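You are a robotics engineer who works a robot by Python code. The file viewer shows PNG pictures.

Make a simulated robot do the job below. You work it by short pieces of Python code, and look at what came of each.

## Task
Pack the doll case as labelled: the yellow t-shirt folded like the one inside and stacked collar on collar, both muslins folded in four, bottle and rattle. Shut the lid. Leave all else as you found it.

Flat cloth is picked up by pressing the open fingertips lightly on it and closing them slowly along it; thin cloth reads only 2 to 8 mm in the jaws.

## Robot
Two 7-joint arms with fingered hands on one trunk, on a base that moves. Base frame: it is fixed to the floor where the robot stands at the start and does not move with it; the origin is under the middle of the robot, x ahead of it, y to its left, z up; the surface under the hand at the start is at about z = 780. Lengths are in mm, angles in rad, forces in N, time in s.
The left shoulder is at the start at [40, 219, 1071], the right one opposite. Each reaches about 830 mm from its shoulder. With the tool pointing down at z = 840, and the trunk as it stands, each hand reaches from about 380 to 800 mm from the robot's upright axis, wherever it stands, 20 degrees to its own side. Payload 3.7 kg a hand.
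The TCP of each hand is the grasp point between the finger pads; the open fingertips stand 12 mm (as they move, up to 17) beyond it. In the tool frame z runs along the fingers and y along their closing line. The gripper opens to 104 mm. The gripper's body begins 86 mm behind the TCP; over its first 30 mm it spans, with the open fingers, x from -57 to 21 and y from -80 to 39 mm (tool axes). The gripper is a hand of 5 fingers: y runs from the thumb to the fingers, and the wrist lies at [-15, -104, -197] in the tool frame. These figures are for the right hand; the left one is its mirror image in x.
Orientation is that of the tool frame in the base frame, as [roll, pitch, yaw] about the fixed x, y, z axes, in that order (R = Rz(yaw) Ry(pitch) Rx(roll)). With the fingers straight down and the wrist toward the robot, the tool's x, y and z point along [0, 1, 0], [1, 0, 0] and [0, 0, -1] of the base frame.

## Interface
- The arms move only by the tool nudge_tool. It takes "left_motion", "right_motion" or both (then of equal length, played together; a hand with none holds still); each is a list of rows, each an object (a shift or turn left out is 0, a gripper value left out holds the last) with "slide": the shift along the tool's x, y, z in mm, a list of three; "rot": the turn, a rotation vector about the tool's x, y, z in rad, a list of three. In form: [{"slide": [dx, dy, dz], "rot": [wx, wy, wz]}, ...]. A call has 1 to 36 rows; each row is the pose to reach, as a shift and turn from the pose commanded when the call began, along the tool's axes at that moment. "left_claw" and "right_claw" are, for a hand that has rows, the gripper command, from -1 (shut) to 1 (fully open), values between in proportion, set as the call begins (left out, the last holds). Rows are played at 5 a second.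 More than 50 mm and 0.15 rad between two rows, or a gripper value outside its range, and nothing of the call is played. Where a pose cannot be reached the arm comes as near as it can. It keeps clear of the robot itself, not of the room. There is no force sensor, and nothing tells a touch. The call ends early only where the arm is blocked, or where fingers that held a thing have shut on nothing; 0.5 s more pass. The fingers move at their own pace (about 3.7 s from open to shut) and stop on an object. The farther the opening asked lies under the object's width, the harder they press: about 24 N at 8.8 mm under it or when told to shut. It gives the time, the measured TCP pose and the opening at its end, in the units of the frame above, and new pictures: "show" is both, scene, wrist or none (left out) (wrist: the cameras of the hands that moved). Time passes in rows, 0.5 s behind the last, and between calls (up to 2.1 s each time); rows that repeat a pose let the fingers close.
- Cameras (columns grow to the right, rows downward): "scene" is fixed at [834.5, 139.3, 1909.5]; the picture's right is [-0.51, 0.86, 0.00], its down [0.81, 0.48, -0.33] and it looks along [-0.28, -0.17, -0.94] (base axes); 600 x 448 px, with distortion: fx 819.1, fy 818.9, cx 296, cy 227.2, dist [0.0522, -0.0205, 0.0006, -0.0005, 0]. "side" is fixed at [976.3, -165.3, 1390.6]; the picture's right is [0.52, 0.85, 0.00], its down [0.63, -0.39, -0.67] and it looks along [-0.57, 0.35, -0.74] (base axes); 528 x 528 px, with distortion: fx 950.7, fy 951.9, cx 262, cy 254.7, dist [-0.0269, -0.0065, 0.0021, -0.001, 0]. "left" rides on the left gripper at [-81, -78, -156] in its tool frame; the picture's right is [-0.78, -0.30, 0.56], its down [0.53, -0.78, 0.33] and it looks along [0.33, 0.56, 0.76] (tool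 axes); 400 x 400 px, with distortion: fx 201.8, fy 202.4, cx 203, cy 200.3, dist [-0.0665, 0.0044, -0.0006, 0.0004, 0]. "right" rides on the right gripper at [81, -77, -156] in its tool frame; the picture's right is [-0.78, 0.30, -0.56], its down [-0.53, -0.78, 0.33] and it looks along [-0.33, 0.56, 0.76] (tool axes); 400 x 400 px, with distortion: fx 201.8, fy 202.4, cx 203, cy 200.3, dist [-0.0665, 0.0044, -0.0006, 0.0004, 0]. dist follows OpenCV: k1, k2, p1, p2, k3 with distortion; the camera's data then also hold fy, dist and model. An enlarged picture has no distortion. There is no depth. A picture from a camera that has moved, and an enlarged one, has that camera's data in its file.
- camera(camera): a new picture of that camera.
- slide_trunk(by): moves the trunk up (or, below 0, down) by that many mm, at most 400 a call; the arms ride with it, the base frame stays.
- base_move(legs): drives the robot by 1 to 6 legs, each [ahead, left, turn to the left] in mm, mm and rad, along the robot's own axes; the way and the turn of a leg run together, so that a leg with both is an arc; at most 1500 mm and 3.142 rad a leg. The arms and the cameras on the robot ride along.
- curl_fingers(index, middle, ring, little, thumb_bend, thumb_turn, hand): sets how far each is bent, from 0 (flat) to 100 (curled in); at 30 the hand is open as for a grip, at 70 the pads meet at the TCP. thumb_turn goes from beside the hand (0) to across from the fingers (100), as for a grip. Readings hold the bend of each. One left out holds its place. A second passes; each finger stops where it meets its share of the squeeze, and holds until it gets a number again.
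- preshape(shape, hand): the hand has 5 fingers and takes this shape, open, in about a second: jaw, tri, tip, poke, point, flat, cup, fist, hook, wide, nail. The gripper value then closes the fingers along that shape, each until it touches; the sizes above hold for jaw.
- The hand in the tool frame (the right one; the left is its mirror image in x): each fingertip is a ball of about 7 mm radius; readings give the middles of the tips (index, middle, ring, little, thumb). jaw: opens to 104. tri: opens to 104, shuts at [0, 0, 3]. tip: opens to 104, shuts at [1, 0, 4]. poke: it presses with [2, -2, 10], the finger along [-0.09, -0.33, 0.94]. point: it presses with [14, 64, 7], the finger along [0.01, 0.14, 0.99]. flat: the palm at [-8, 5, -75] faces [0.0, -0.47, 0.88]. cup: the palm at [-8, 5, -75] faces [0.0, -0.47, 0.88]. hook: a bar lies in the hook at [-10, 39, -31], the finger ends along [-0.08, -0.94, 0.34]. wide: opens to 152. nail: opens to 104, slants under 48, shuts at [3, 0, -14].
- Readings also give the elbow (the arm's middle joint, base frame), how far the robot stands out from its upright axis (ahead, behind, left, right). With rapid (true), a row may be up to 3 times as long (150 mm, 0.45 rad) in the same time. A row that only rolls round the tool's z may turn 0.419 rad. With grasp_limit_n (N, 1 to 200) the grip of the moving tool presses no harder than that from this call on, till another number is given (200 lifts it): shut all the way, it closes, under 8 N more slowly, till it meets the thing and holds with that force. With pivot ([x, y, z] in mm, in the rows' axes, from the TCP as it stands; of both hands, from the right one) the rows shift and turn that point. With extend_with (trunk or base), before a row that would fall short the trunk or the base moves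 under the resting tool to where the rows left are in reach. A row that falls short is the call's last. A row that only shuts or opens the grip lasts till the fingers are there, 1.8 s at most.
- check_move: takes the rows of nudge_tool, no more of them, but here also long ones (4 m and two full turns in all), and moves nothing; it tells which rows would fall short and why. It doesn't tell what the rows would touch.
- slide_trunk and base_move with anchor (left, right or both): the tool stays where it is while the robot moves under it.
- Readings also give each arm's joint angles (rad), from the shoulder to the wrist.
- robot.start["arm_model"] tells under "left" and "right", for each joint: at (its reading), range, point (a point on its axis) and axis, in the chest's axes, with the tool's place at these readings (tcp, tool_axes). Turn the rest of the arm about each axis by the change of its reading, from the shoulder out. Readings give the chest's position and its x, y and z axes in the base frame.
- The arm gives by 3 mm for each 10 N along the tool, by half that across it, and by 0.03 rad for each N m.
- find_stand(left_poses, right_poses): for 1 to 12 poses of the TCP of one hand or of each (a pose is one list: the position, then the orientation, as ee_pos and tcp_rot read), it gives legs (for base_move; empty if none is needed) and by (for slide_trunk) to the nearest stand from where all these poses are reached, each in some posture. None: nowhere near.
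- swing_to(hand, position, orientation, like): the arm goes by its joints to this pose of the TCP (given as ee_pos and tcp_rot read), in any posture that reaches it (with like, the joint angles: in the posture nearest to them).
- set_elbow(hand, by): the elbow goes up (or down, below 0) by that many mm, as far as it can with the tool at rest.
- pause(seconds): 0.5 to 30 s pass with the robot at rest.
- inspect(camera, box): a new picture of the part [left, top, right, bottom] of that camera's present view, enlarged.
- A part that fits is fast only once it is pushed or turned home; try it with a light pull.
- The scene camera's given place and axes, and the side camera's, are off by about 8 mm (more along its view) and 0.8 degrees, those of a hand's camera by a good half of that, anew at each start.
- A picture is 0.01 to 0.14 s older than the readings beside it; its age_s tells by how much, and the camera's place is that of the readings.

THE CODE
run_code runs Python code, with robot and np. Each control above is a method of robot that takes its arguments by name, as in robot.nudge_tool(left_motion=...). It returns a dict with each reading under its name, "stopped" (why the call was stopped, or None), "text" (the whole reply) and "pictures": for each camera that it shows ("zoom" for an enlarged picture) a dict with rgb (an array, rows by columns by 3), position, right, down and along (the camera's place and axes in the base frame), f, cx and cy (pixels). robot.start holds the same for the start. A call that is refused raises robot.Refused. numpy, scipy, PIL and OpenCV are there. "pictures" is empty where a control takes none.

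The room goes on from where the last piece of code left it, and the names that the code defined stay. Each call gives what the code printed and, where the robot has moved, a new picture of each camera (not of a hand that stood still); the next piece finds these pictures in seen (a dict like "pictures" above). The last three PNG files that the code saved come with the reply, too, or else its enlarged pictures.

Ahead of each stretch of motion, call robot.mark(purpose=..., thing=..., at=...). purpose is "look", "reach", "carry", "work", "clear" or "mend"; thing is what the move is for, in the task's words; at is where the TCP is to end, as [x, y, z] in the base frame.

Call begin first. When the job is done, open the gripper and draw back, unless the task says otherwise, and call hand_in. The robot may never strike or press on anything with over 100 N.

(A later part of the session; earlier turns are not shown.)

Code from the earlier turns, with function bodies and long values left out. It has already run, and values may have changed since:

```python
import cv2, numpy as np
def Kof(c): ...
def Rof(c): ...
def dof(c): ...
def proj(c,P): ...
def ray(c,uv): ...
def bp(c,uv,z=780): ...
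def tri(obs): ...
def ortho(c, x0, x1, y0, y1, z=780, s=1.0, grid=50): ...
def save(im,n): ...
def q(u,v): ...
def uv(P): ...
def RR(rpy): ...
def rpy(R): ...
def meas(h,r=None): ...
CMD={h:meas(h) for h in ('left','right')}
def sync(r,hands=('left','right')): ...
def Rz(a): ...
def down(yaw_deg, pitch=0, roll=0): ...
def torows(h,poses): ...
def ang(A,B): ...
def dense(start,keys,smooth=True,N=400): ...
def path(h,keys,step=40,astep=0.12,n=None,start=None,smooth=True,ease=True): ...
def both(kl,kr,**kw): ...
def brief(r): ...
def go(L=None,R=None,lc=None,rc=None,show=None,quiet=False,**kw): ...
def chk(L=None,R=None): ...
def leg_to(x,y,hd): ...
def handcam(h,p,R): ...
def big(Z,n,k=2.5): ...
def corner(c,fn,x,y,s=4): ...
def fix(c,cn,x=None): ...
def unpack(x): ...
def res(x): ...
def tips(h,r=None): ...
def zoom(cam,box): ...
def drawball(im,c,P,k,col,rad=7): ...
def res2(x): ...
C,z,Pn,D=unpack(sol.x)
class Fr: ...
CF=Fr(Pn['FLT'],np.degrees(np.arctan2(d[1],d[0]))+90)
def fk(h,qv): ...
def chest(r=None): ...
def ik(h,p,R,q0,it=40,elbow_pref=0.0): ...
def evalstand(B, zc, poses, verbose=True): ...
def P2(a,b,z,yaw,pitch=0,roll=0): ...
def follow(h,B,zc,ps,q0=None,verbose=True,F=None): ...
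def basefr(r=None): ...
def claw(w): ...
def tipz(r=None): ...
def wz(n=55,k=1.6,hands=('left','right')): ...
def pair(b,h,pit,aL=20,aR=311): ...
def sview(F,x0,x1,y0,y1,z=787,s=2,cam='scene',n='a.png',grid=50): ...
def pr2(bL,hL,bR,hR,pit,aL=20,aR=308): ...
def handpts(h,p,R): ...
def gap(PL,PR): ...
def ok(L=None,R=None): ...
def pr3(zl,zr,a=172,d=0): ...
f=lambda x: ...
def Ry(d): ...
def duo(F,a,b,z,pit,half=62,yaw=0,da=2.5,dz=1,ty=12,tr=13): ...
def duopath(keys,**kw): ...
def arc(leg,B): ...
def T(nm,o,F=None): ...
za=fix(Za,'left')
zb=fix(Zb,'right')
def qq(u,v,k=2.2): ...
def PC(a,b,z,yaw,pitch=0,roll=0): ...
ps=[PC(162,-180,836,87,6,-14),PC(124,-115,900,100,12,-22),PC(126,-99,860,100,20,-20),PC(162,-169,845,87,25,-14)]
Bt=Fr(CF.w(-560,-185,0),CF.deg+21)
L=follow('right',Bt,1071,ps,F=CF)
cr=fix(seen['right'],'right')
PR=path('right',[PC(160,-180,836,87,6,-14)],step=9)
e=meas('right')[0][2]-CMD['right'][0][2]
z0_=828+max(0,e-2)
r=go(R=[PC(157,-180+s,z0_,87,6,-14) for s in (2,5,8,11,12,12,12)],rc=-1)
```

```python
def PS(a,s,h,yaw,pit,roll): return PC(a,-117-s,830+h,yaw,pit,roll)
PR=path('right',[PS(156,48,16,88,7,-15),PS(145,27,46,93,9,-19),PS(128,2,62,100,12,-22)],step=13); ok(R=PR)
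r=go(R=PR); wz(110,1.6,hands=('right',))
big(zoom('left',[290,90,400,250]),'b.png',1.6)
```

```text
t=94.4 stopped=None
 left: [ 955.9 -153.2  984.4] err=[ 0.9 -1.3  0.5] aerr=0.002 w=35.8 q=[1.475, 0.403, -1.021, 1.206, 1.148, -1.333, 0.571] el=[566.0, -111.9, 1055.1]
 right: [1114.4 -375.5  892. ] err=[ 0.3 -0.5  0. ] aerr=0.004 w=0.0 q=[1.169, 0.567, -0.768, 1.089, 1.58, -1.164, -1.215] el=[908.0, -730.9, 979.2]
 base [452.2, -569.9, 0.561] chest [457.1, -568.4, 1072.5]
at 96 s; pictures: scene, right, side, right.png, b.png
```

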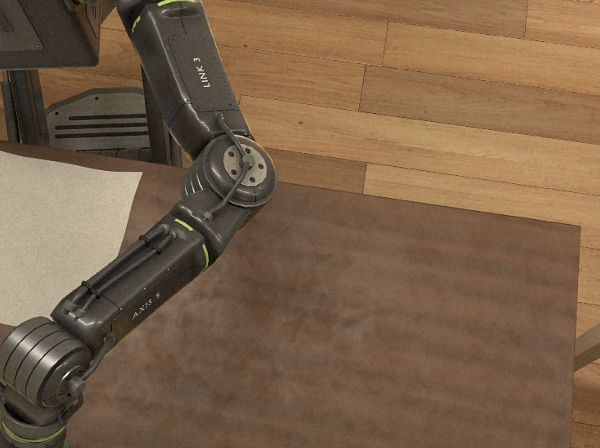

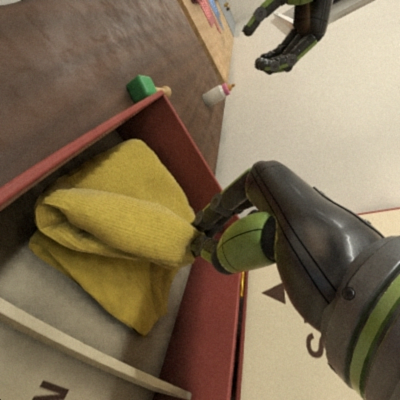

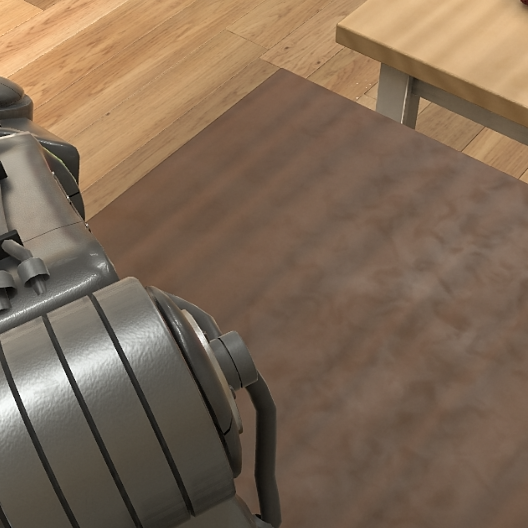

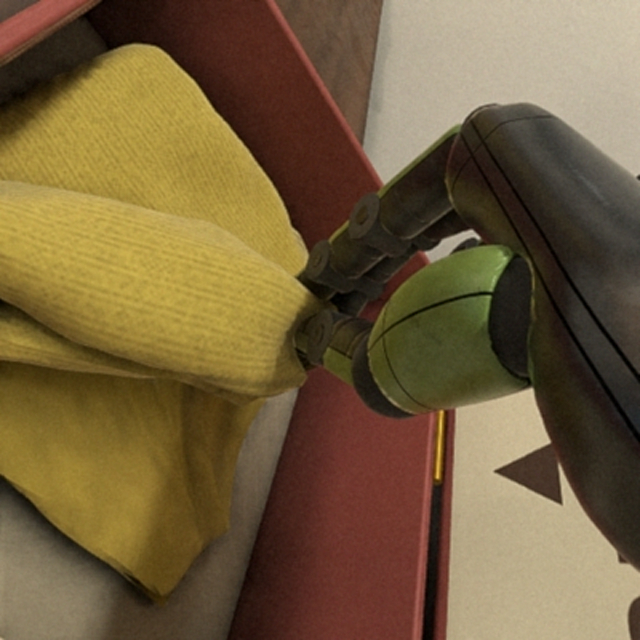

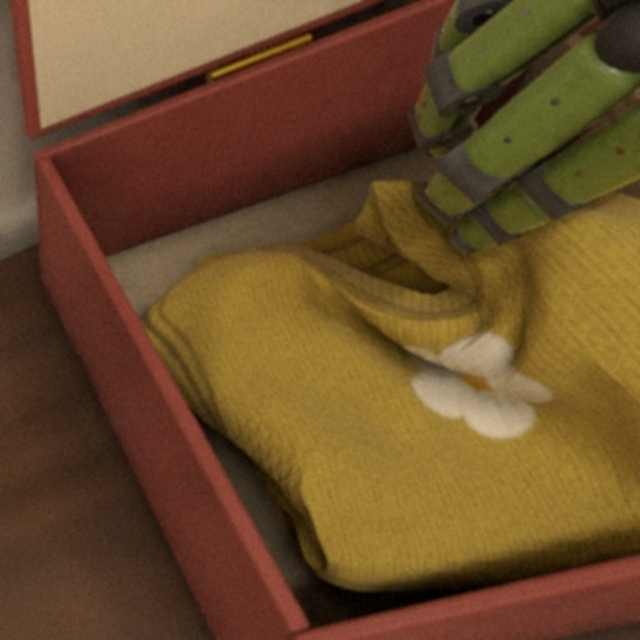

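```python
PR=path('right',[PS(128,-6,44,100,17,-21),PS(132,-3,24,98,22,-20),PS(143,14,12,94,26,-17),PS(153,35,7,90,28,-15),PS(159,54,5,87,28,-14)],step=11); ok(R=PR)
r=go(R=PR); wz(110,1.6,hands=('right',))
big(zoom('left',[290,90,400,250]),'b.png',1.6)
```

```text
t=102.0 stopped=None
 left: [ 956.  -153.5  984.6] err=[ 1.  -1.6  0.7] aerr=0.002 w=35.8 q=[1.477, 0.401, -1.021, 1.204, 1.148, -1.335, 0.571] el=[566.0, -111.9, 1055.1]
 right: [1155.2 -420.9  835.2] err=[ 0.7 -0.7  0.2] aerr=0.002 w=0.0 q=[0.986, 0.602, -0.593, 0.904, 1.822, -1.049, -1.386] el=[892.0, -754.1, 938.0]
 base [452.2, -569.9, 0.561] chest [456.7, -568.8, 1071.4]
at 102 s; pictures: scene, right, side, right.png, b.png
```

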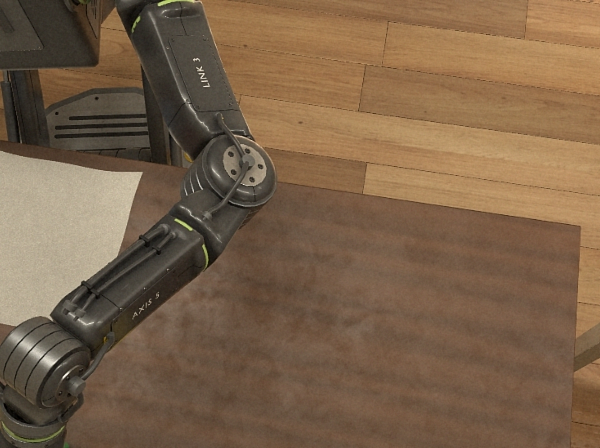

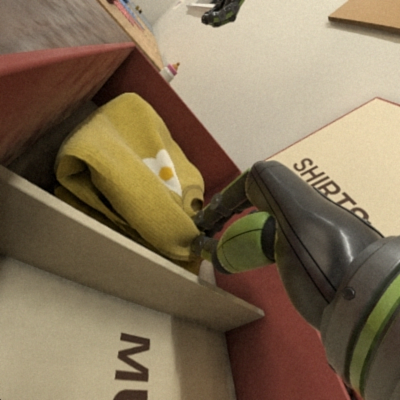

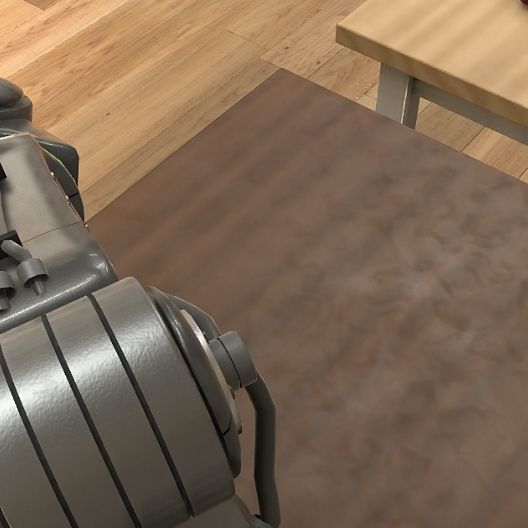

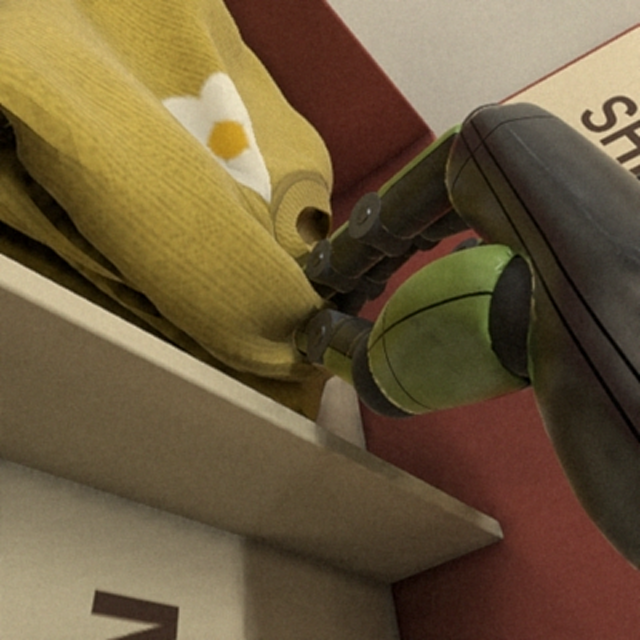

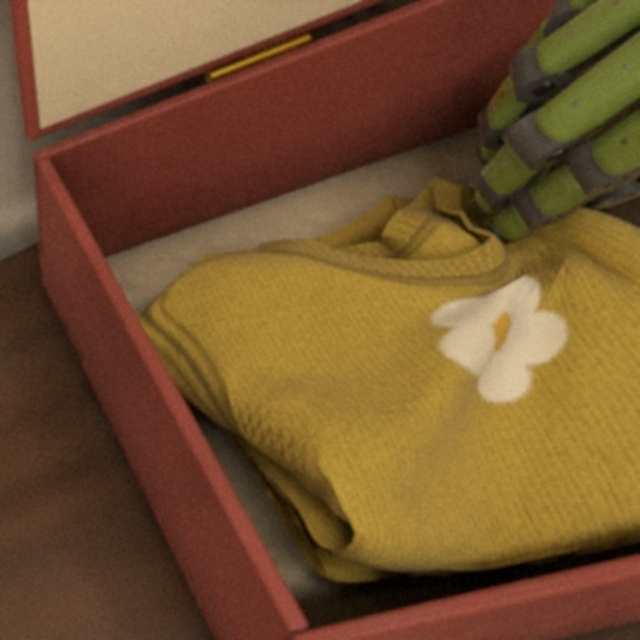

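```python
PR=[PS(159,54,8,87,27,-14),PS(159,54,13,87,25,-14),PS(159,55,20,87,22,-14),PS(159,56,30,87,18,-14)]
PR+=path('right',[PS(150,58,70,75,8,-8),PS(120,65,135,45,0,0)],start=PR[-1],step=28,astep=0.13); ok(R=PR)
robot.mark(purpose='clear',thing='yellow t-shirt',at=[float(x) for x in PR[-1][0]])
r=go(R=PR,rc=claw(24))
a=sview(CF,-20,260,-260,30,z=828,s=2.2,cam='left',n=None); b=sview(CF,-20,260,-260,30,z=828,s=2.2,cam='right',n=None); save(np.hstack([a,b]),'a.png')
big(zoom('left',[290,90,400,250]),'b.png',1.6)
u=proj(fix(robot.camera(camera='right')['pictures']['right'],'right'),CF.w(105,-115,828))[0]; big(zoom('right',[u[0]-90,u[1]-90,u[0]+90,u[1]+90]),'c.png',1.9)
```

```text
t=105.2 stopped=None
 left: [ 955.9 -153.2  984.3] err=[ 0.9 -1.3  0.4] aerr=0.002 w=35.8 q=[1.475, 0.403, -1.021, 1.206, 1.148, -1.333, 0.571] el=[566.0, -111.9, 1055.1]
 right: [1118.1 -438.8  964.8] err=[-0.2 -0.4 -0.2] aerr=0.005 w=24.3 q=[1.407, 0.681, -0.949, 1.281, 1.222, -1.375, 0.072] el=[920.0, -756.0, 1043.0]
 base [452.2, -569.9, 0.561] chest [456.9, -568.5, 1072.3]
at 105 s; pictures: scene, right, side, a.png, b.png, c.png
```

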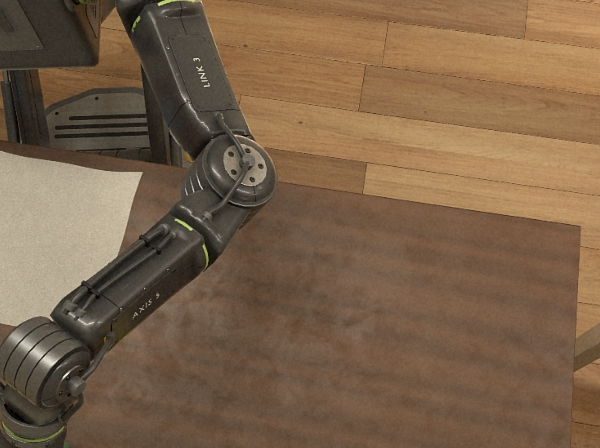

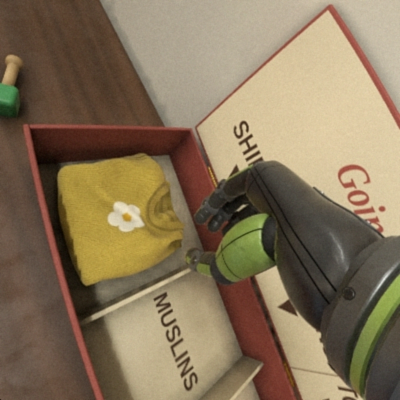

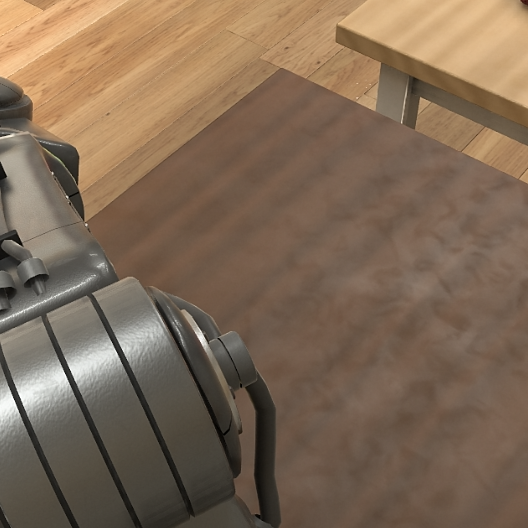

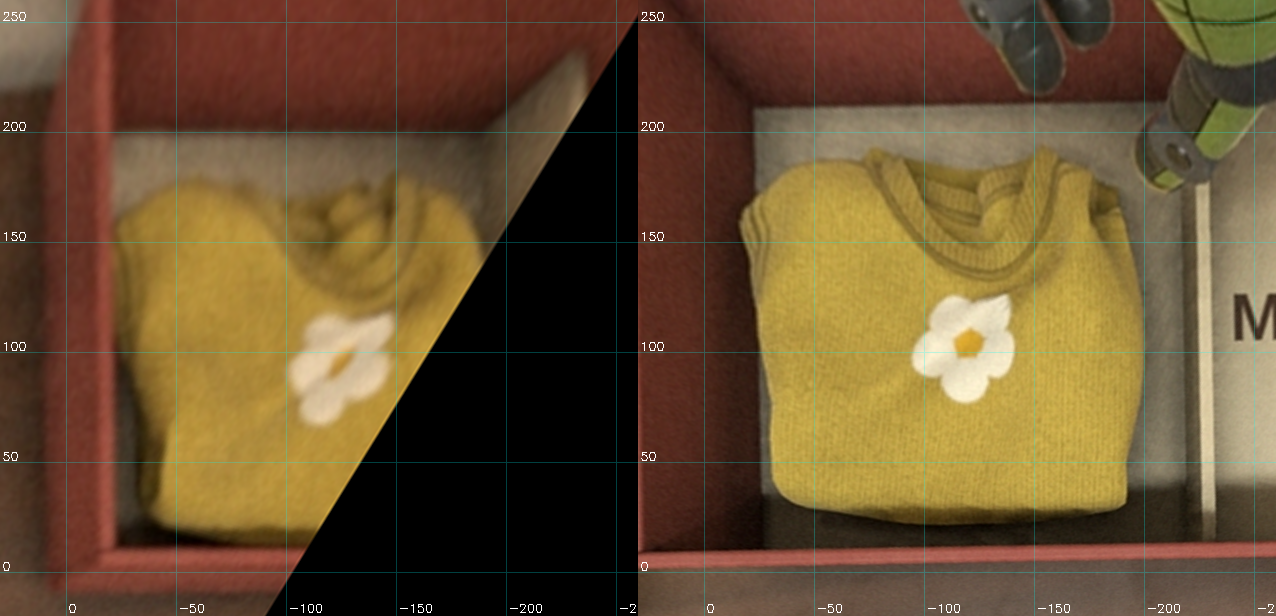

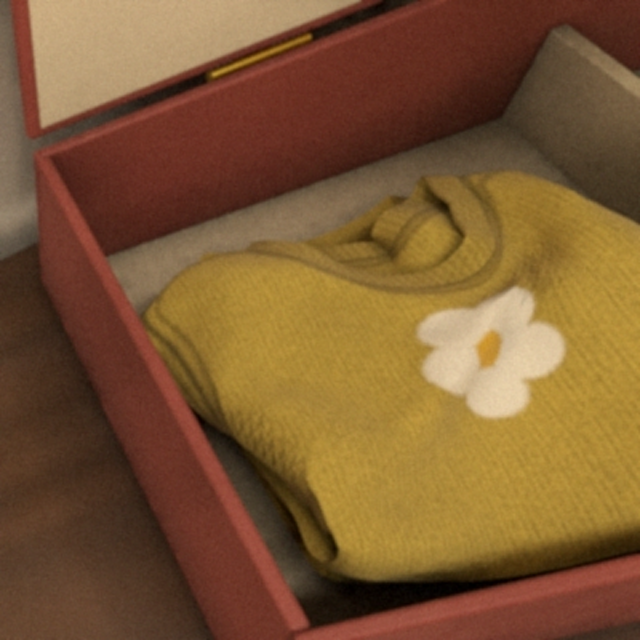

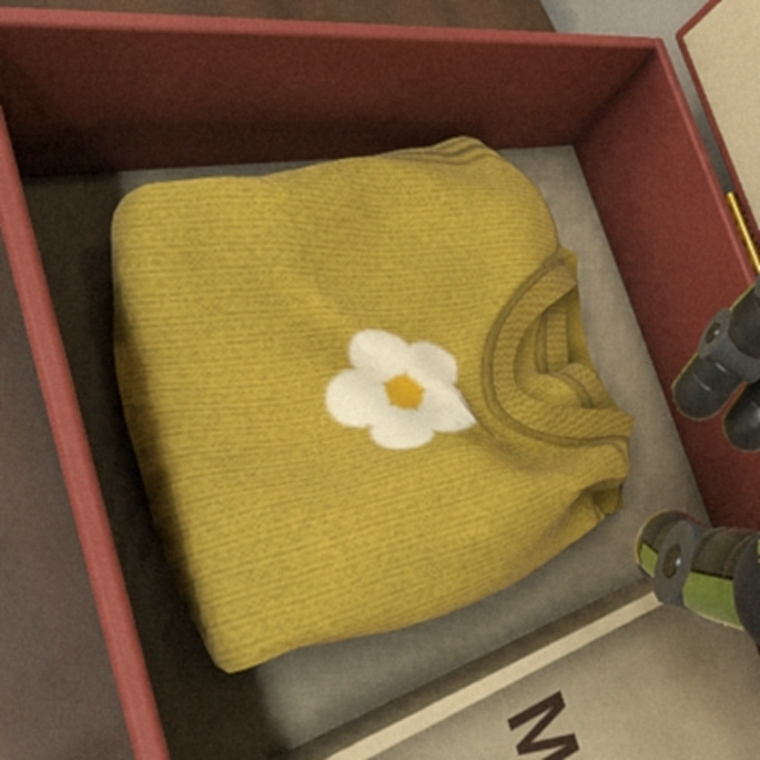

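```python
cr=fix(robot.camera(camera='right')['pictures']['right'],'right'); cl=fix(robot.camera(camera='left')['pictures']['left'],'left')
T('flower',[(cr,(126,217)),(cl,(388,177))])
wc=np.mean([Pn[k] for k in('w1','w2','w3','w4')],0); d=(Pn['w2']-Pn['w1'])+(Pn['w3']-Pn['w4'])
WF=Fr(wc,np.degrees(np.arctan2(d[1],d[0]))); print(WF.o,WF.deg,[WF.l(Pn[k]).round(0)[:2] for k in('w1','w2','w3','w4')],uv(wc))
def PW(F,a,b,z,yaw,pitch=0,roll=0): return (F.w(a,b,z),down(F.deg+yaw,pitch,roll))
Bt=Fr(WF.w(-398,25,0),WF.deg); print(uv(Bt.o))
follow('left',Bt,1071,[PW(WF,-105,0,795,-90),PW(WF,-105,0,915,-90),PW(WF,-105,110,803,-90,20),duo(WF,0,62,797,0,half=48,ty=14,tr=16)[0]],F=WF)
follow('right',Bt,1071,[PW(WF,100,0,797,90),PW(WF,100,0,915,90),PW(WF,100,110,803,90,-20),duo(WF,0,62,797,0,half=48,ty=14,tr=16)[1]],F=WF)
robot.mark(purpose='reach',thing='white muslin',at=[float(x) for x in WF.w(100,0,797)])
r=robot.base_move(legs=[leg_to(Bt.o[0],Bt.o[1],np.radians(Bt.deg))]); sync(r); brief(r); print(WF.l(basefr().o),basefr().deg-WF.deg,[WF.l(CMD[h][0]).round(0) for h in CMD])
```

```text
flower [  96.9 -121.4  830.5] [4.7 4.7]
[ 691.03404186 -387.14796458    0.        ] 19.320897845029798 [array([-126.,  123.]), array([124., 122.]), array([ 125., -122.]), array([-123., -123.])] [ 501. -613.]
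[ 104. -573.]
l [-105.    0.  795.] err 0.0 marg 0.89 reach 311 [ 1.08  0.55 -1.36  2.21  1.2  -1.12  0.01] el [288. 368. 944.] wr [305.  80. 992.]
l [-105.    0.  915.] err 0.0 marg 0.80 reach 304 [ 1.41  0.52 -1.25  2.24  1.53 -1.2   0.13] el [ 320.  361. 1032.] wr [ 305.   80. 1112.]
l [-105.  110.  803.] err 0.0 marg 1.08 reach 294 [ 0.76  1.13 -1.12  2.27  1.79 -0.73 -0.81] el [148. 498. 968.] wr [305. 251. 953.]
l [ -2. 110. 796.] err 0.0 marg 0.77 reach 280 [ 0.73  0.85 -1.02  2.32  0.62 -1.23  1.13] el [194. 447. 914.] wr [298. 179. 976.]
r [100.   0. 797.] err 0.0 marg 0.77 reach 487 [ 1.14  0.45 -1.15  1.43  1.58 -1.23 -0.74] el [ 309. -340.  957.] wr [ 510. -129.  994.]
r [100.   0. 915.] err 0.0 marg 0.65 reach 482 [ 1.38  0.45 -1.14  1.46  1.73 -1.36 -0.62] el [ 328. -342. 1025.] wr [ 510. -129. 1112.]
r [100. 110. 803.] err 0.0 marg 0.38 reach 548 [ 1.4  -0.02 -1.44  1.05  1.5  -1.34 -0.52] el [ 351. -192. 1020.] wr [ 510.   54. 1024.]
r [  3.  14. 798.] err 0.0 marg 0.71 reach 304 [ 1.02  0.64 -1.34  2.24  0.55 -1.29  1.38] el [ 267. -394.  936.] wr [ 304. -105.  978.]
t=107.2 stopped=None
 left: [ 890.6 -199.4  984. ] err=[0. 0. 0.] aerr=0.000 w=35.8 q=[1.475, 0.403, -1.021, 1.204, 1.148, -1.333, 0.571] el=[518.9, -75.1, 1054.8]
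 right: [ 987.3 -514.4  965.3] err=[0. 0. 0.] aerr=0.000 w=24.3 q=[1.405, 0.682, -0.944, 1.279, 1.227, -1.372, 0.066] el=[724.2, -781.1, 1042.2]
 base [310.0, -500.8, 0.342] chest [313.2, -496.3, 1072.3]
[-397.17708786   18.81720188    0.        ] 0.2742587484443568 [array([250., 111., 984.]), array([ 237., -218.,  965.])]
at 107 s; pictures: scene, right, left, side
```

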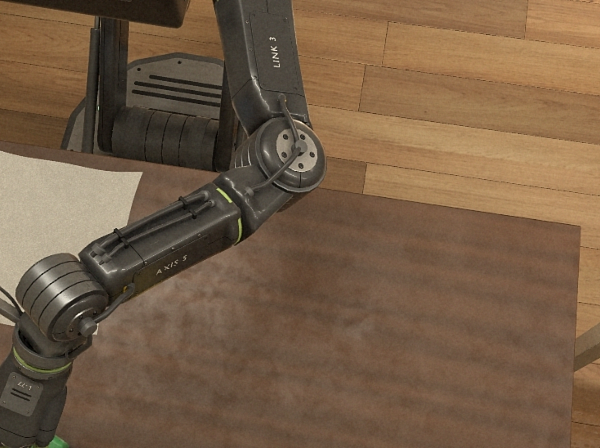

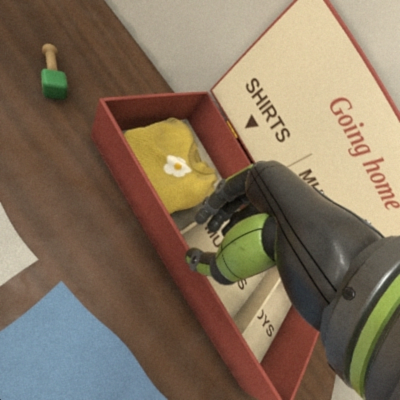

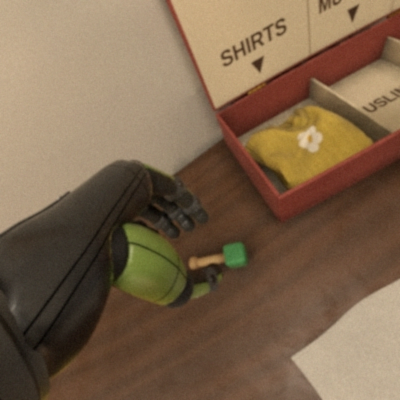

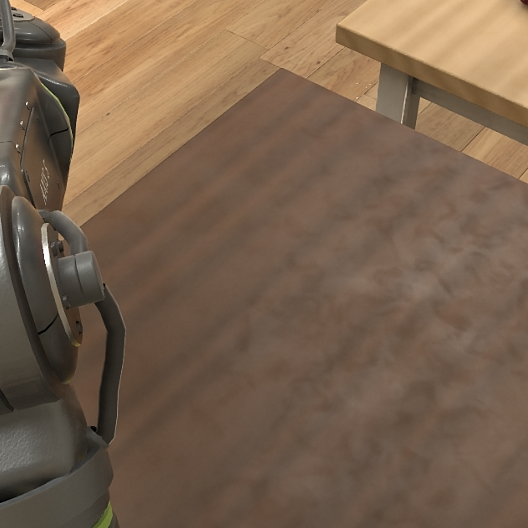

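```python
S6=dict(seen)
kl=[PW(WF,60,90,930,-50,2,-5),PW(WF,-105,0,845,-90)]; kr=[PW(WF,160,-90,915,72),PW(WF,100,0,847,90)]
PL,PR=both(kl,kr,step=36,astep=0.13); print(gap(PL,PR)); ok(PL,PR)
robot.mark(purpose='reach',thing='white muslin',at=[float(x) for x in WF.w(100,0,797)])
r=go(L=PL,R=PR,lc=claw(38),rc=claw(38))
a=sview(WF,-160,160,-160,160,z=783,s=2,cam='left',n=None); b=sview(WF,-160,160,-160,160,z=786,s=2,cam='right',n=None); save(np.hstack([a,b]),'a.png')
```

```text
[218. 222. 226. 209. 191. 174. 159. 137. 116. 104. 105. 101.  95.]
t=110.8 stopped=None
 left: [ 592.  -422.2  845.1] err=[ 0.1 -0.3  0.1] aerr=0.003 w=36.2 q=[1.091, 0.508, -1.192, 2.251, 1.285, -1.279, 0.044] el=[470.1, -61.0, 947.1]
 right: [ 786.  -354.3  846.5] err=[ 0.6 -0.2 -0.5] aerr=0.004 w=37.4 q=[1.152, 0.424, -1.009, 1.484, 1.531, -1.374, -0.658] el=[719.0, -705.9, 961.9]
 base [310.0, -500.8, 0.342] chest [311.9, -496.5, 1072.1]
at 111 s; pictures: scene, right, left, side, a.png
```

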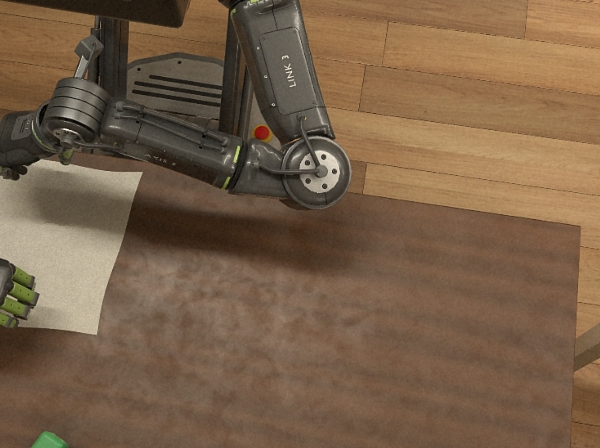

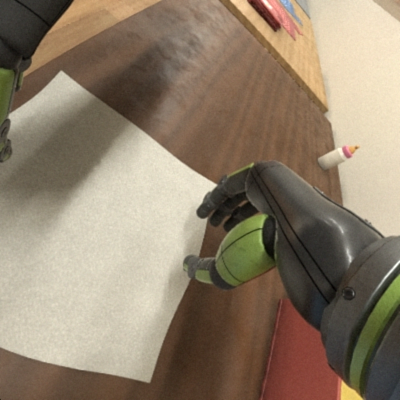

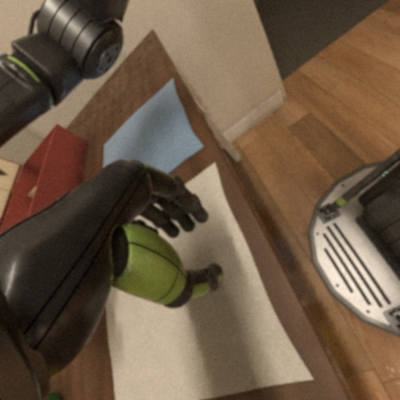

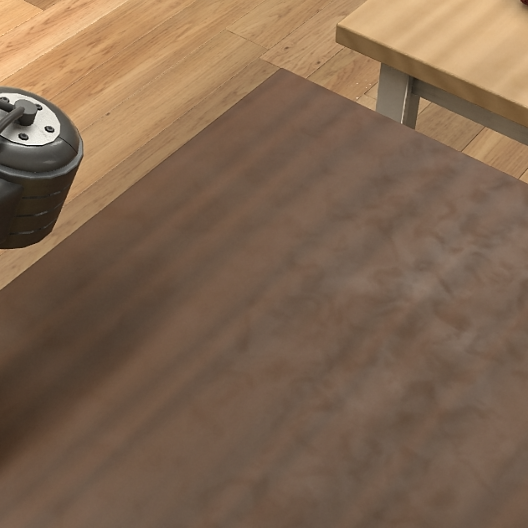

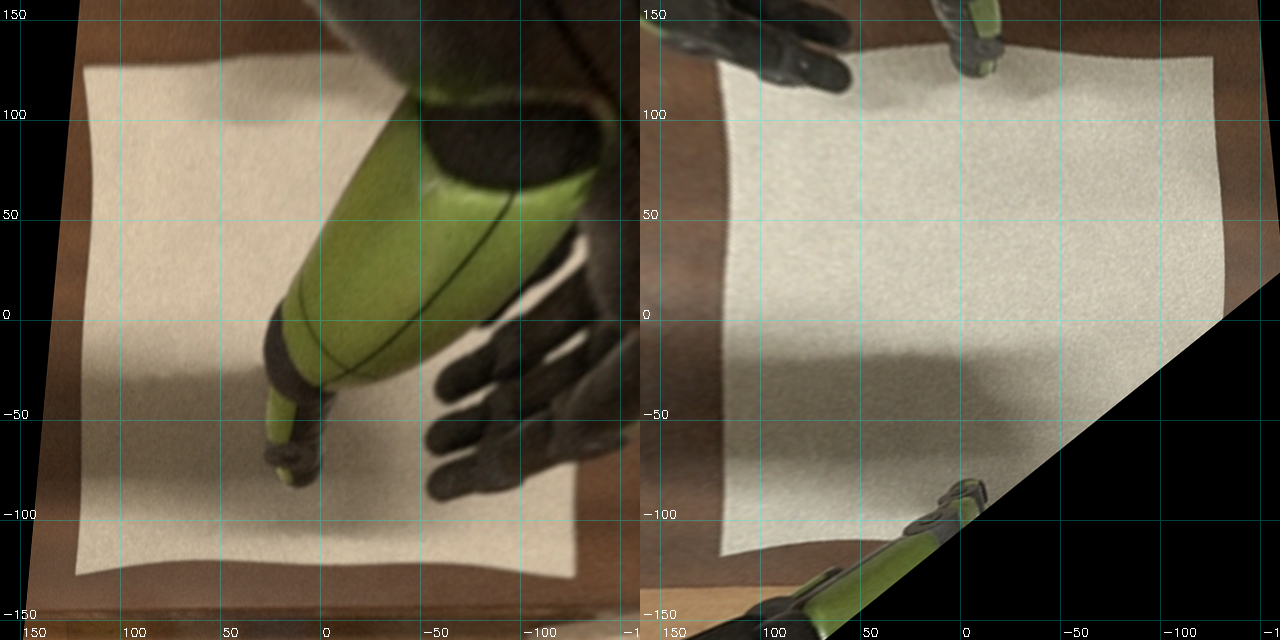

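```python
def settle(target=3.0,hands=('left','right')):
    out={}
    for h in hands:
        e=meas(h)[0][2]-CMD[h][0][2]; p,R=CMD[h]; out[h]=(p+np.array([0,0,np.clip(e-target,-3,3)]),R); print(h,'give',round(e,1))
    return out
kl=[PW(WF,-103,-4,808,-90),PW(WF,-103,-4,791,-90)]; kr=[PW(WF,114,-5,811,90),PW(WF,114,-5,794.5,90)]
PL,PR=both(kl,kr,step=13); r=go(L=PL,R=PR); tipz()
s=settle(3.2)
robot.mark(purpose='work',thing='white muslin',at=[float(x) for x in s['right'][0]])
r=go(L=[s['left']]*9,R=[s['right']]*9,lc=-1,rc=-1); tipz(); wz(70)
```

```text
t=112.5 stopped=None
 left: [ 594.9 -425.8  793.8] err=[-0.3 -0.8  2.8] aerr=0.003 w=37.1 q=[0.986, 0.518, -1.271, 2.201, 1.161, -1.199, -0.026] el=[454.0, -63.8, 920.9]
 right: [ 800.8 -354.1  797. ] err=[0.5 0.  2.5] aerr=0.008 w=37.8 q=[1.082, 0.405, -1.025, 1.384, 1.499, -1.311, -0.777] el=[709.9, -703.0, 942.0]
 base [310.0, -500.8, 0.342] chest [310.9, -496.7, 1072.5]
  left tips z-7 [782.8 782.3 786.9 799.  783.6] bend [56.0, 56.0, 56.0, 56.0, 56.0, 100.0] tool [[-7.1, 26.1, 4.0], [10.7, 25.0, 4.5], [0.3, -26.8, 3.2]]
  right tips z-7 [785.6 786.9 789.6 801.7 787.6] bend [56.0, 56.0, 55.0, 56.0, 56.0, 100.0] tool [[5.7, 24.6, 4.4], [-11.6, 25.3, 3.2], [0.0, -26.9, 2.4]]
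left give 2.8
right give 2.5
t=116.4 stopped=None
 left: [ 597.1 -425.   794.4] err=[1.9 0.  3.8] aerr=0.009 w=0.0 q=[0.988, 0.52, -1.269, 2.199, 1.161, -1.196, -0.031] el=[453.9, -62.8, 921.1]
 right: [ 800.3 -353.   798.7] err=[0.  1.1 4.9] aerr=0.009 w=0.0 q=[1.084, 0.403, -1.023, 1.384, 1.499, -1.311, -0.777] el=[711.1, -702.8, 941.8]
 base [310.0, -500.8, 0.342] chest [310.9, -496.6, 1072.4]
  left tips z-7 [783.9 782.3 787.5 799.9 783.4] bend [70.0, 71.0, 72.0, 72.0, 70.0, 100.0] tool [[-5.2, 3.4, 3.5], [6.4, 0.9, 5.1], [-0.7, -8.9, 4.0]]
  right tips z-7 [786.1 787.3 791.4 804.3 787.6] bend [68.0, 71.0, 72.0, 72.0, 70.0, 100.0] tool [[5.3, 5.8, 5.6], [-10.4, 3.1, 4.5], [-0.3, -8.6, 4.1]]
at 116 s; pictures: scene, right, left, side, left.png, right.png
```

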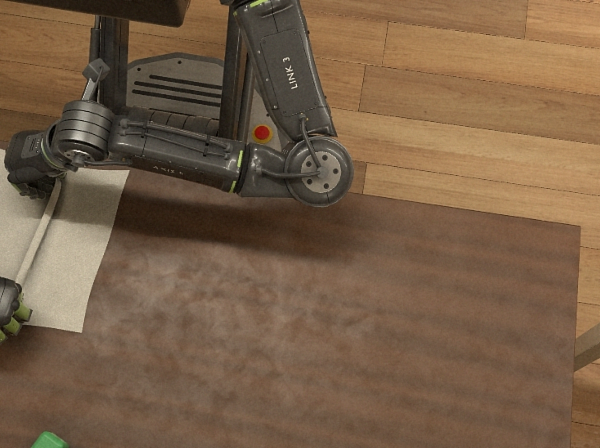

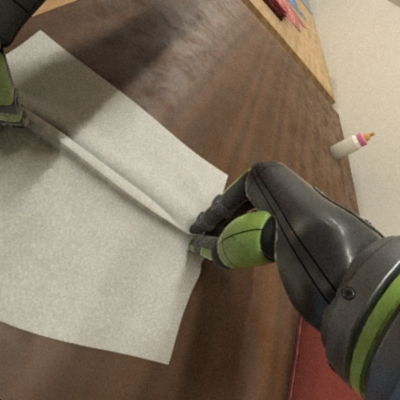

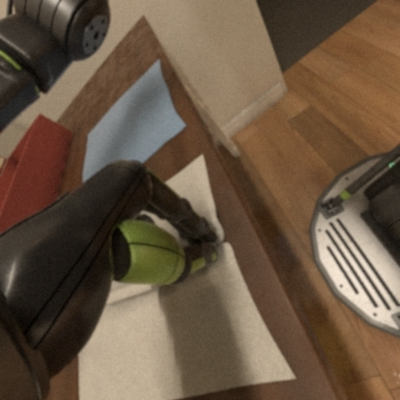

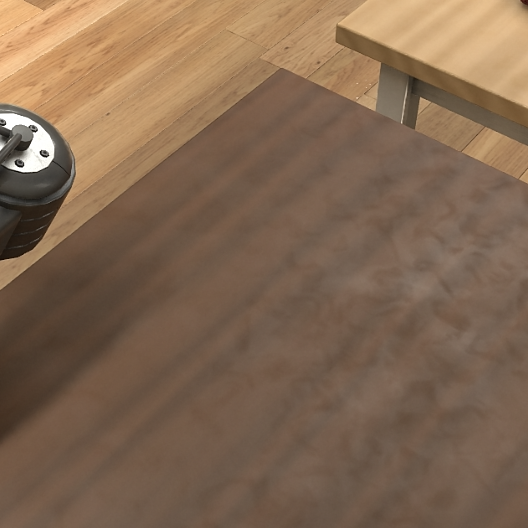

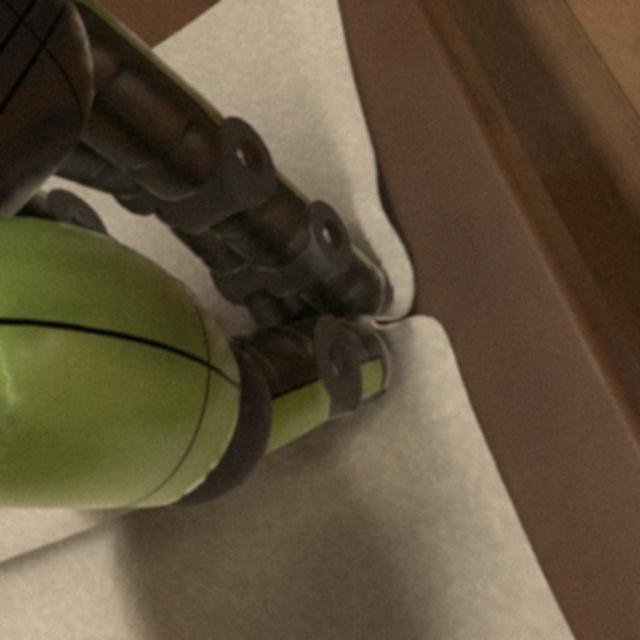

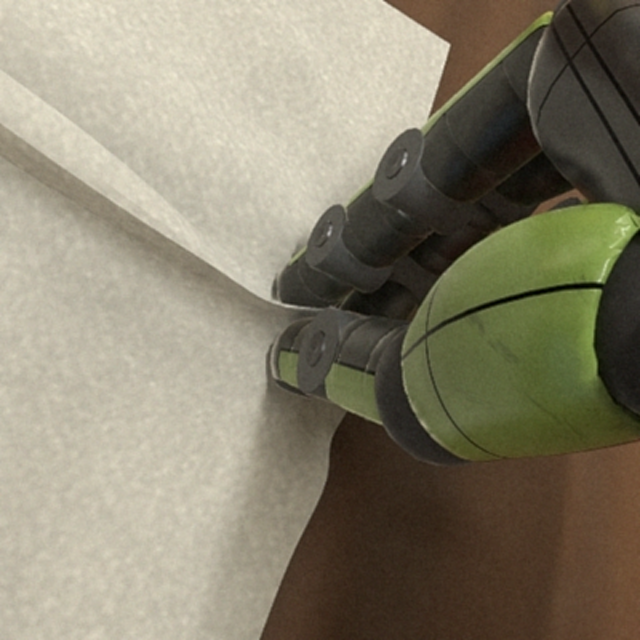

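```python
def mp(F,b,h,pit,aL,aR,zl=794,zr=797.8,db=0):
    # pit>0: fingertips trail to the right (hands move left)
    return PW(F,aL,b,zl+h,-90,pit),PW(F,aR,b+db,zr+h,90,-pit)
keys=[mp(WF,-4,10,0,-103,114),mp(WF,-10,50,0,-103,114),mp(WF,-22,95,2,-103,114),mp(WF,-30,120,5,-103,114)]
PL,PR=duopath(keys,step=18); ok(PL,PR)
robot.mark(purpose='work',thing='white muslin',at=[float(x) for x in WF.w(114,98,805)])
r=go(L=PL,R=PR); wz(130)
```

```text
t=118.8 stopped=None
 left: [ 603.5 -449.8  914.4] err=[-0.3 -0.3  0.4] aerr=0.003 w=0.0 q=[1.204, 0.419, -1.091, 2.225, 1.389, -1.297, 0.122] el=[501.0, -77.0, 975.9]
 right: [ 809.2 -378.8  918. ] err=[ 0.7 -1.1  0.2] aerr=0.003 w=0.0 q=[1.321, 0.422, -0.986, 1.414, 1.595, -1.548, -0.641] el=[732.9, -701.0, 1010.9]
 base [310.0, -500.8, 0.342] chest [312.3, -496.2, 1073.4]
at 120 s; pictures: scene, right, left, side, left.png, right.png
```

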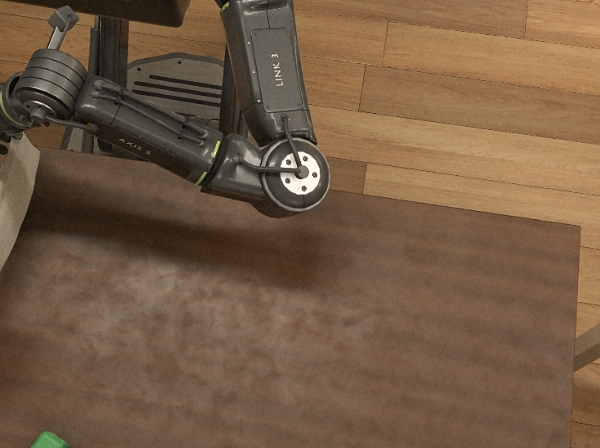

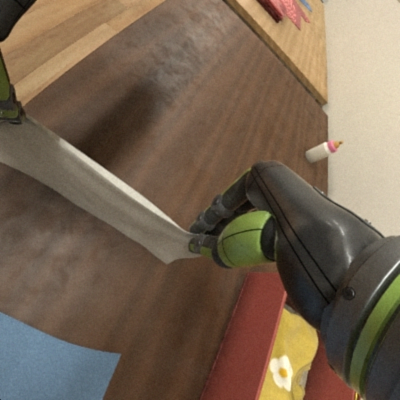

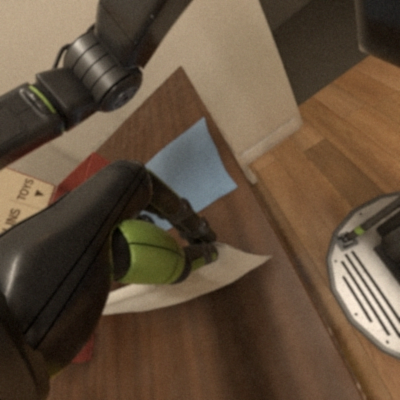

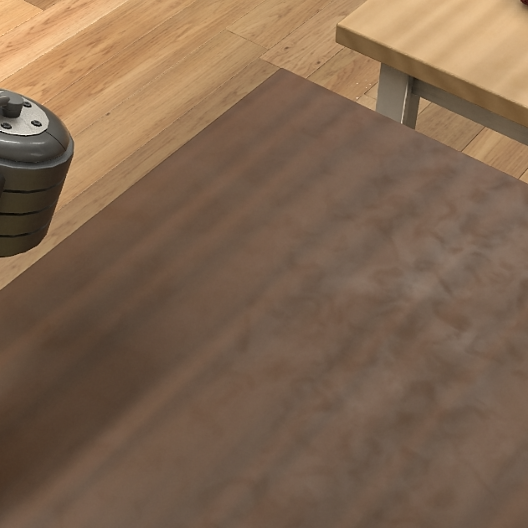

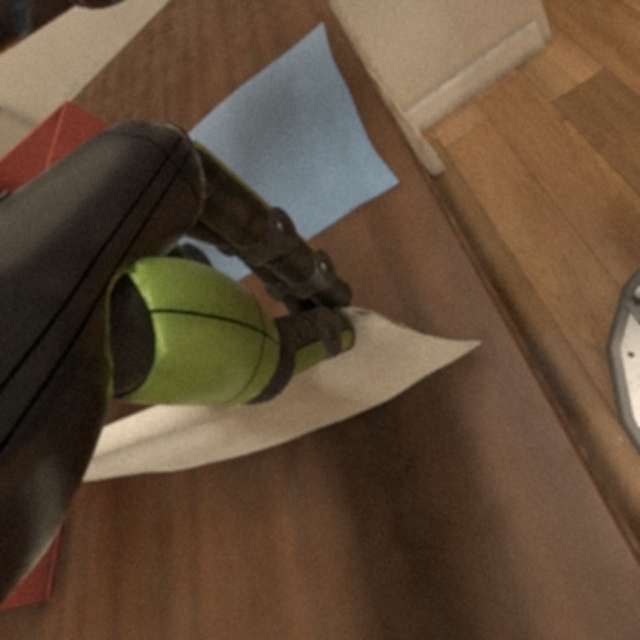

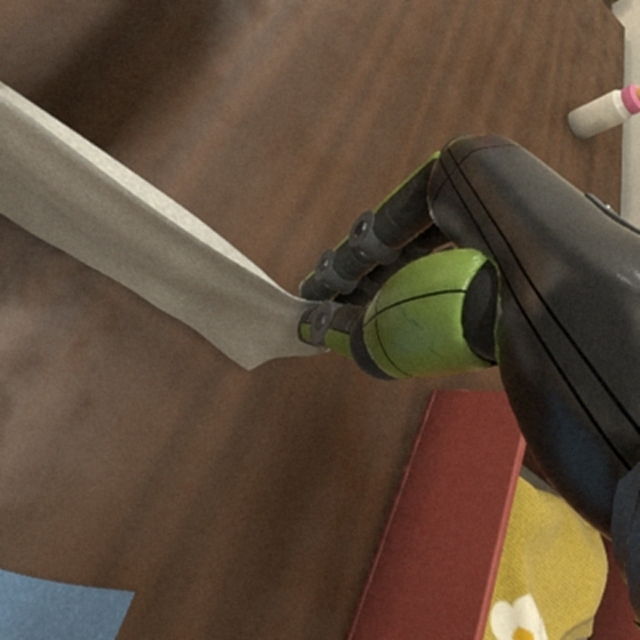

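```python
keys=[mp(WF,-14,104,8,-99,118),mp(WF,10,90,11,-97,120),mp(WF,45,56,15,-95,122),mp(WF,76,24,18,-94,123),mp(WF,94,9,20,-93,124),mp(WF,108,6,20,-93,124)]
PL,PR=duopath(keys,step=15); print(gap(PL,PR).min()); ok(PL,PR)
r=go(L=PL,R=PR); wz(130); sview(WF,-160,160,-60,200,z=784,s=2.4,n='c.png');
```

```text
105.0
t=123.3 stopped=None
 left: [ 567.3 -315.7  800.1] err=[-0.2  0.3  0.1] aerr=0.004 w=0.0 q=[0.616, 1.063, -0.941, 2.234, 1.747, -0.824, -0.81] el=[285.1, 13.0, 943.3]
 right: [ 772.7 -243.9  803.7] err=[ 0.4  0.3 -0.1] aerr=0.004 w=0.0 q=[1.367, -0.068, -1.346, 0.922, 1.433, -1.386, -0.616] el=[699.1, -547.0, 1014.2]
 base [310.0, -500.8, 0.342] chest [311.4, -494.8, 1072.8]
at 123 s; pictures: scene, right, left, side, left.png, right.png, c.png
```

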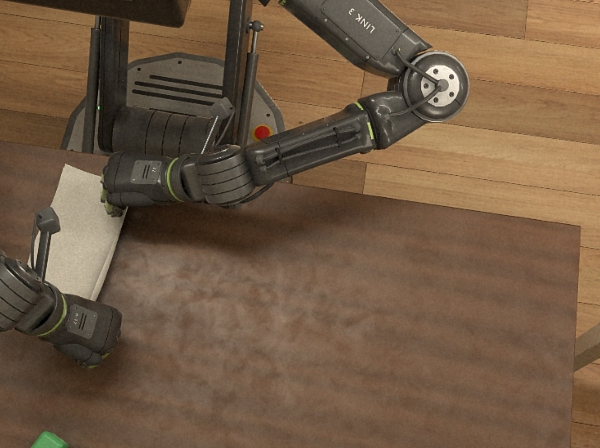

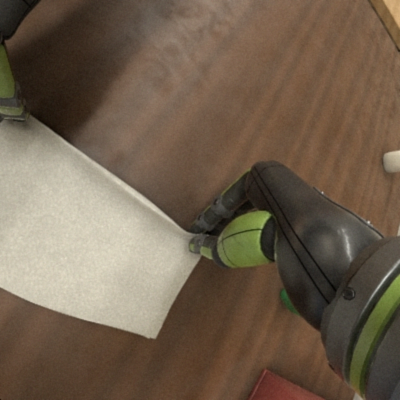

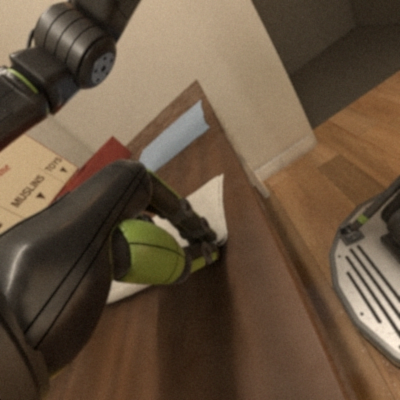

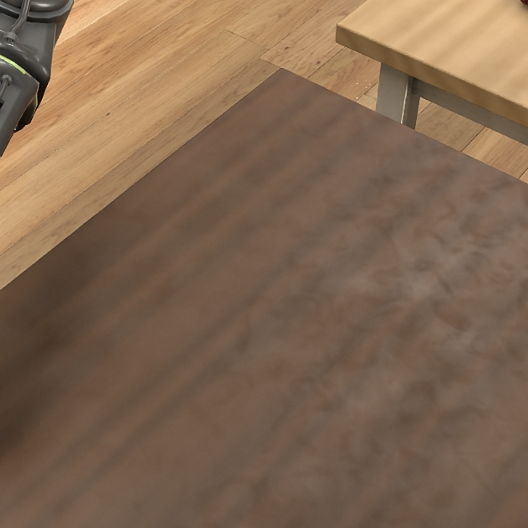

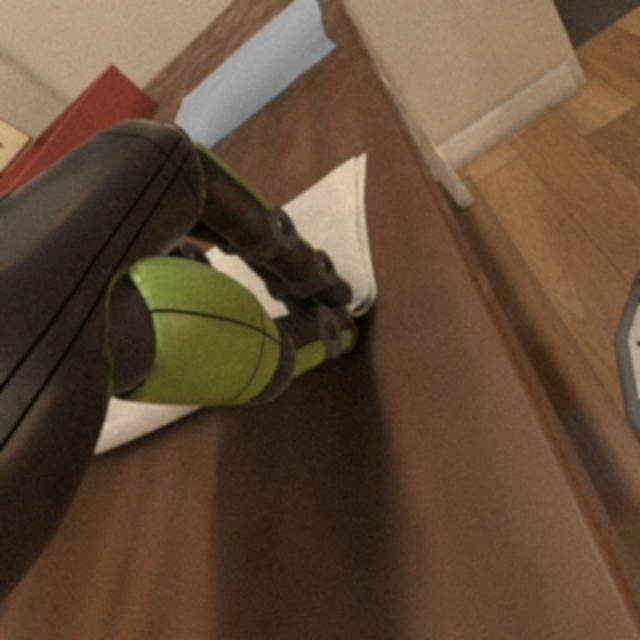

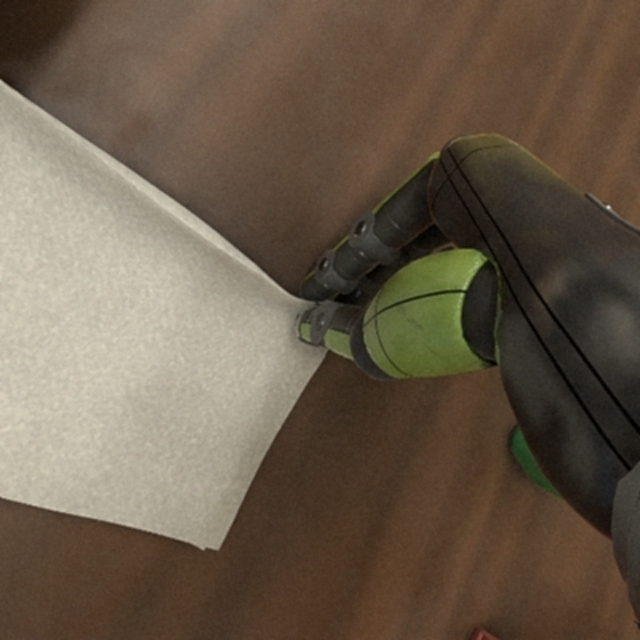

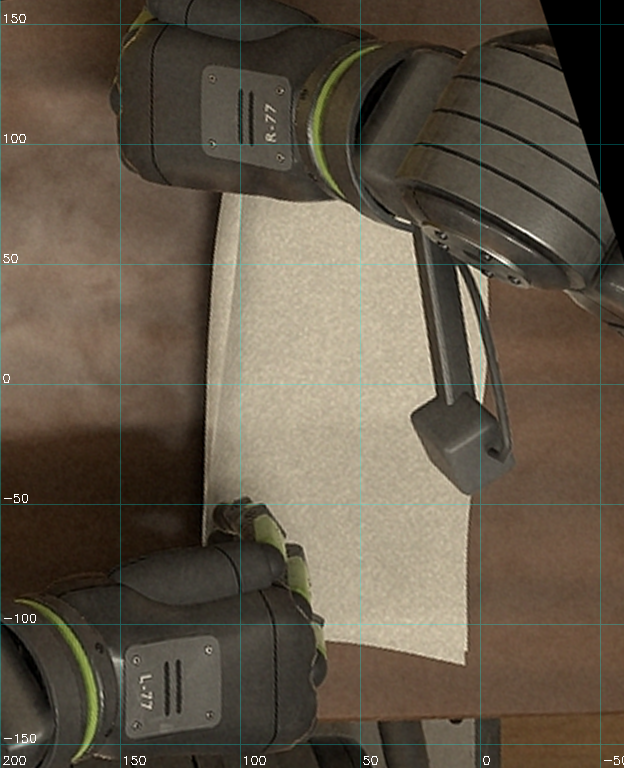

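```python
def release_side(F,b,aL,aR,h=6):
    ks=[mp(F,b+d,h+e,20,aL,aR) for d,e in ((1,1),(4,3),(8,5),(13,9),(18,15))]
    return [k[0] for k in ks],[k[1] for k in ks]
PL,PR=release_side(WF,108,-93,124)
end=duo(WF,8,62,845,0,half=62,ty=22,tr=12)
kl=[PW(WF,-93,132,835,-90,17),PW(WF,-60,150,860,-62,9,-5),end[0]]
kr=[PW(WF,124,132,840,90,-17),PW(WF,100,30,868,65,-5,4),end[1]]
n=15
PL+=path('left',kl,n=n,start=PL[-1]); PR+=path('right',kr,n=n,start=PR[-1])
print(gap(PL,PR)); ok(PL,PR)
robot.mark(purpose='reach',thing='white muslin',at=[float(x) for x in WF.w(12,17,797)])
r=go(L=PL,R=PR,lc=claw(36),rc=claw(36))
a=sview(WF,-160,160,-60,200,z=783,s=2.2,cam='left',n=None); b=sview(WF,-160,160,-60,200,z=785,s=2.2,cam='right',n=None); save(np.hstack([a,b]),'a.png')
```

```text
[105. 105. 105. 105. 105. 105. 106. 110. 116. 115. 118. 121. 123. 123.
 117. 107.  97.  87.  66.  54.]
t=127.7 stopped=None
 left: [ 655.  -268.   844.1] err=[-0.2  0.3  0.1] aerr=0.004 w=35.8 q=[0.862, 0.888, -0.942, 2.323, 0.871, -1.276, 0.923] el=[355.0, 2.0, 943.9]
 right: [ 700.6 -384.2  846. ] err=[-0.3 -0.5  0. ] aerr=0.003 w=35.2 q=[1.194, 0.691, -1.326, 2.25, 0.787, -1.278, 1.223] el=[711.0, -785.9, 983.7]
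 base [310.0, -500.8, 0.342] chest [311.1, -496.3, 1073.4]
at 128 s; pictures: scene, right, left, side, a.png
```

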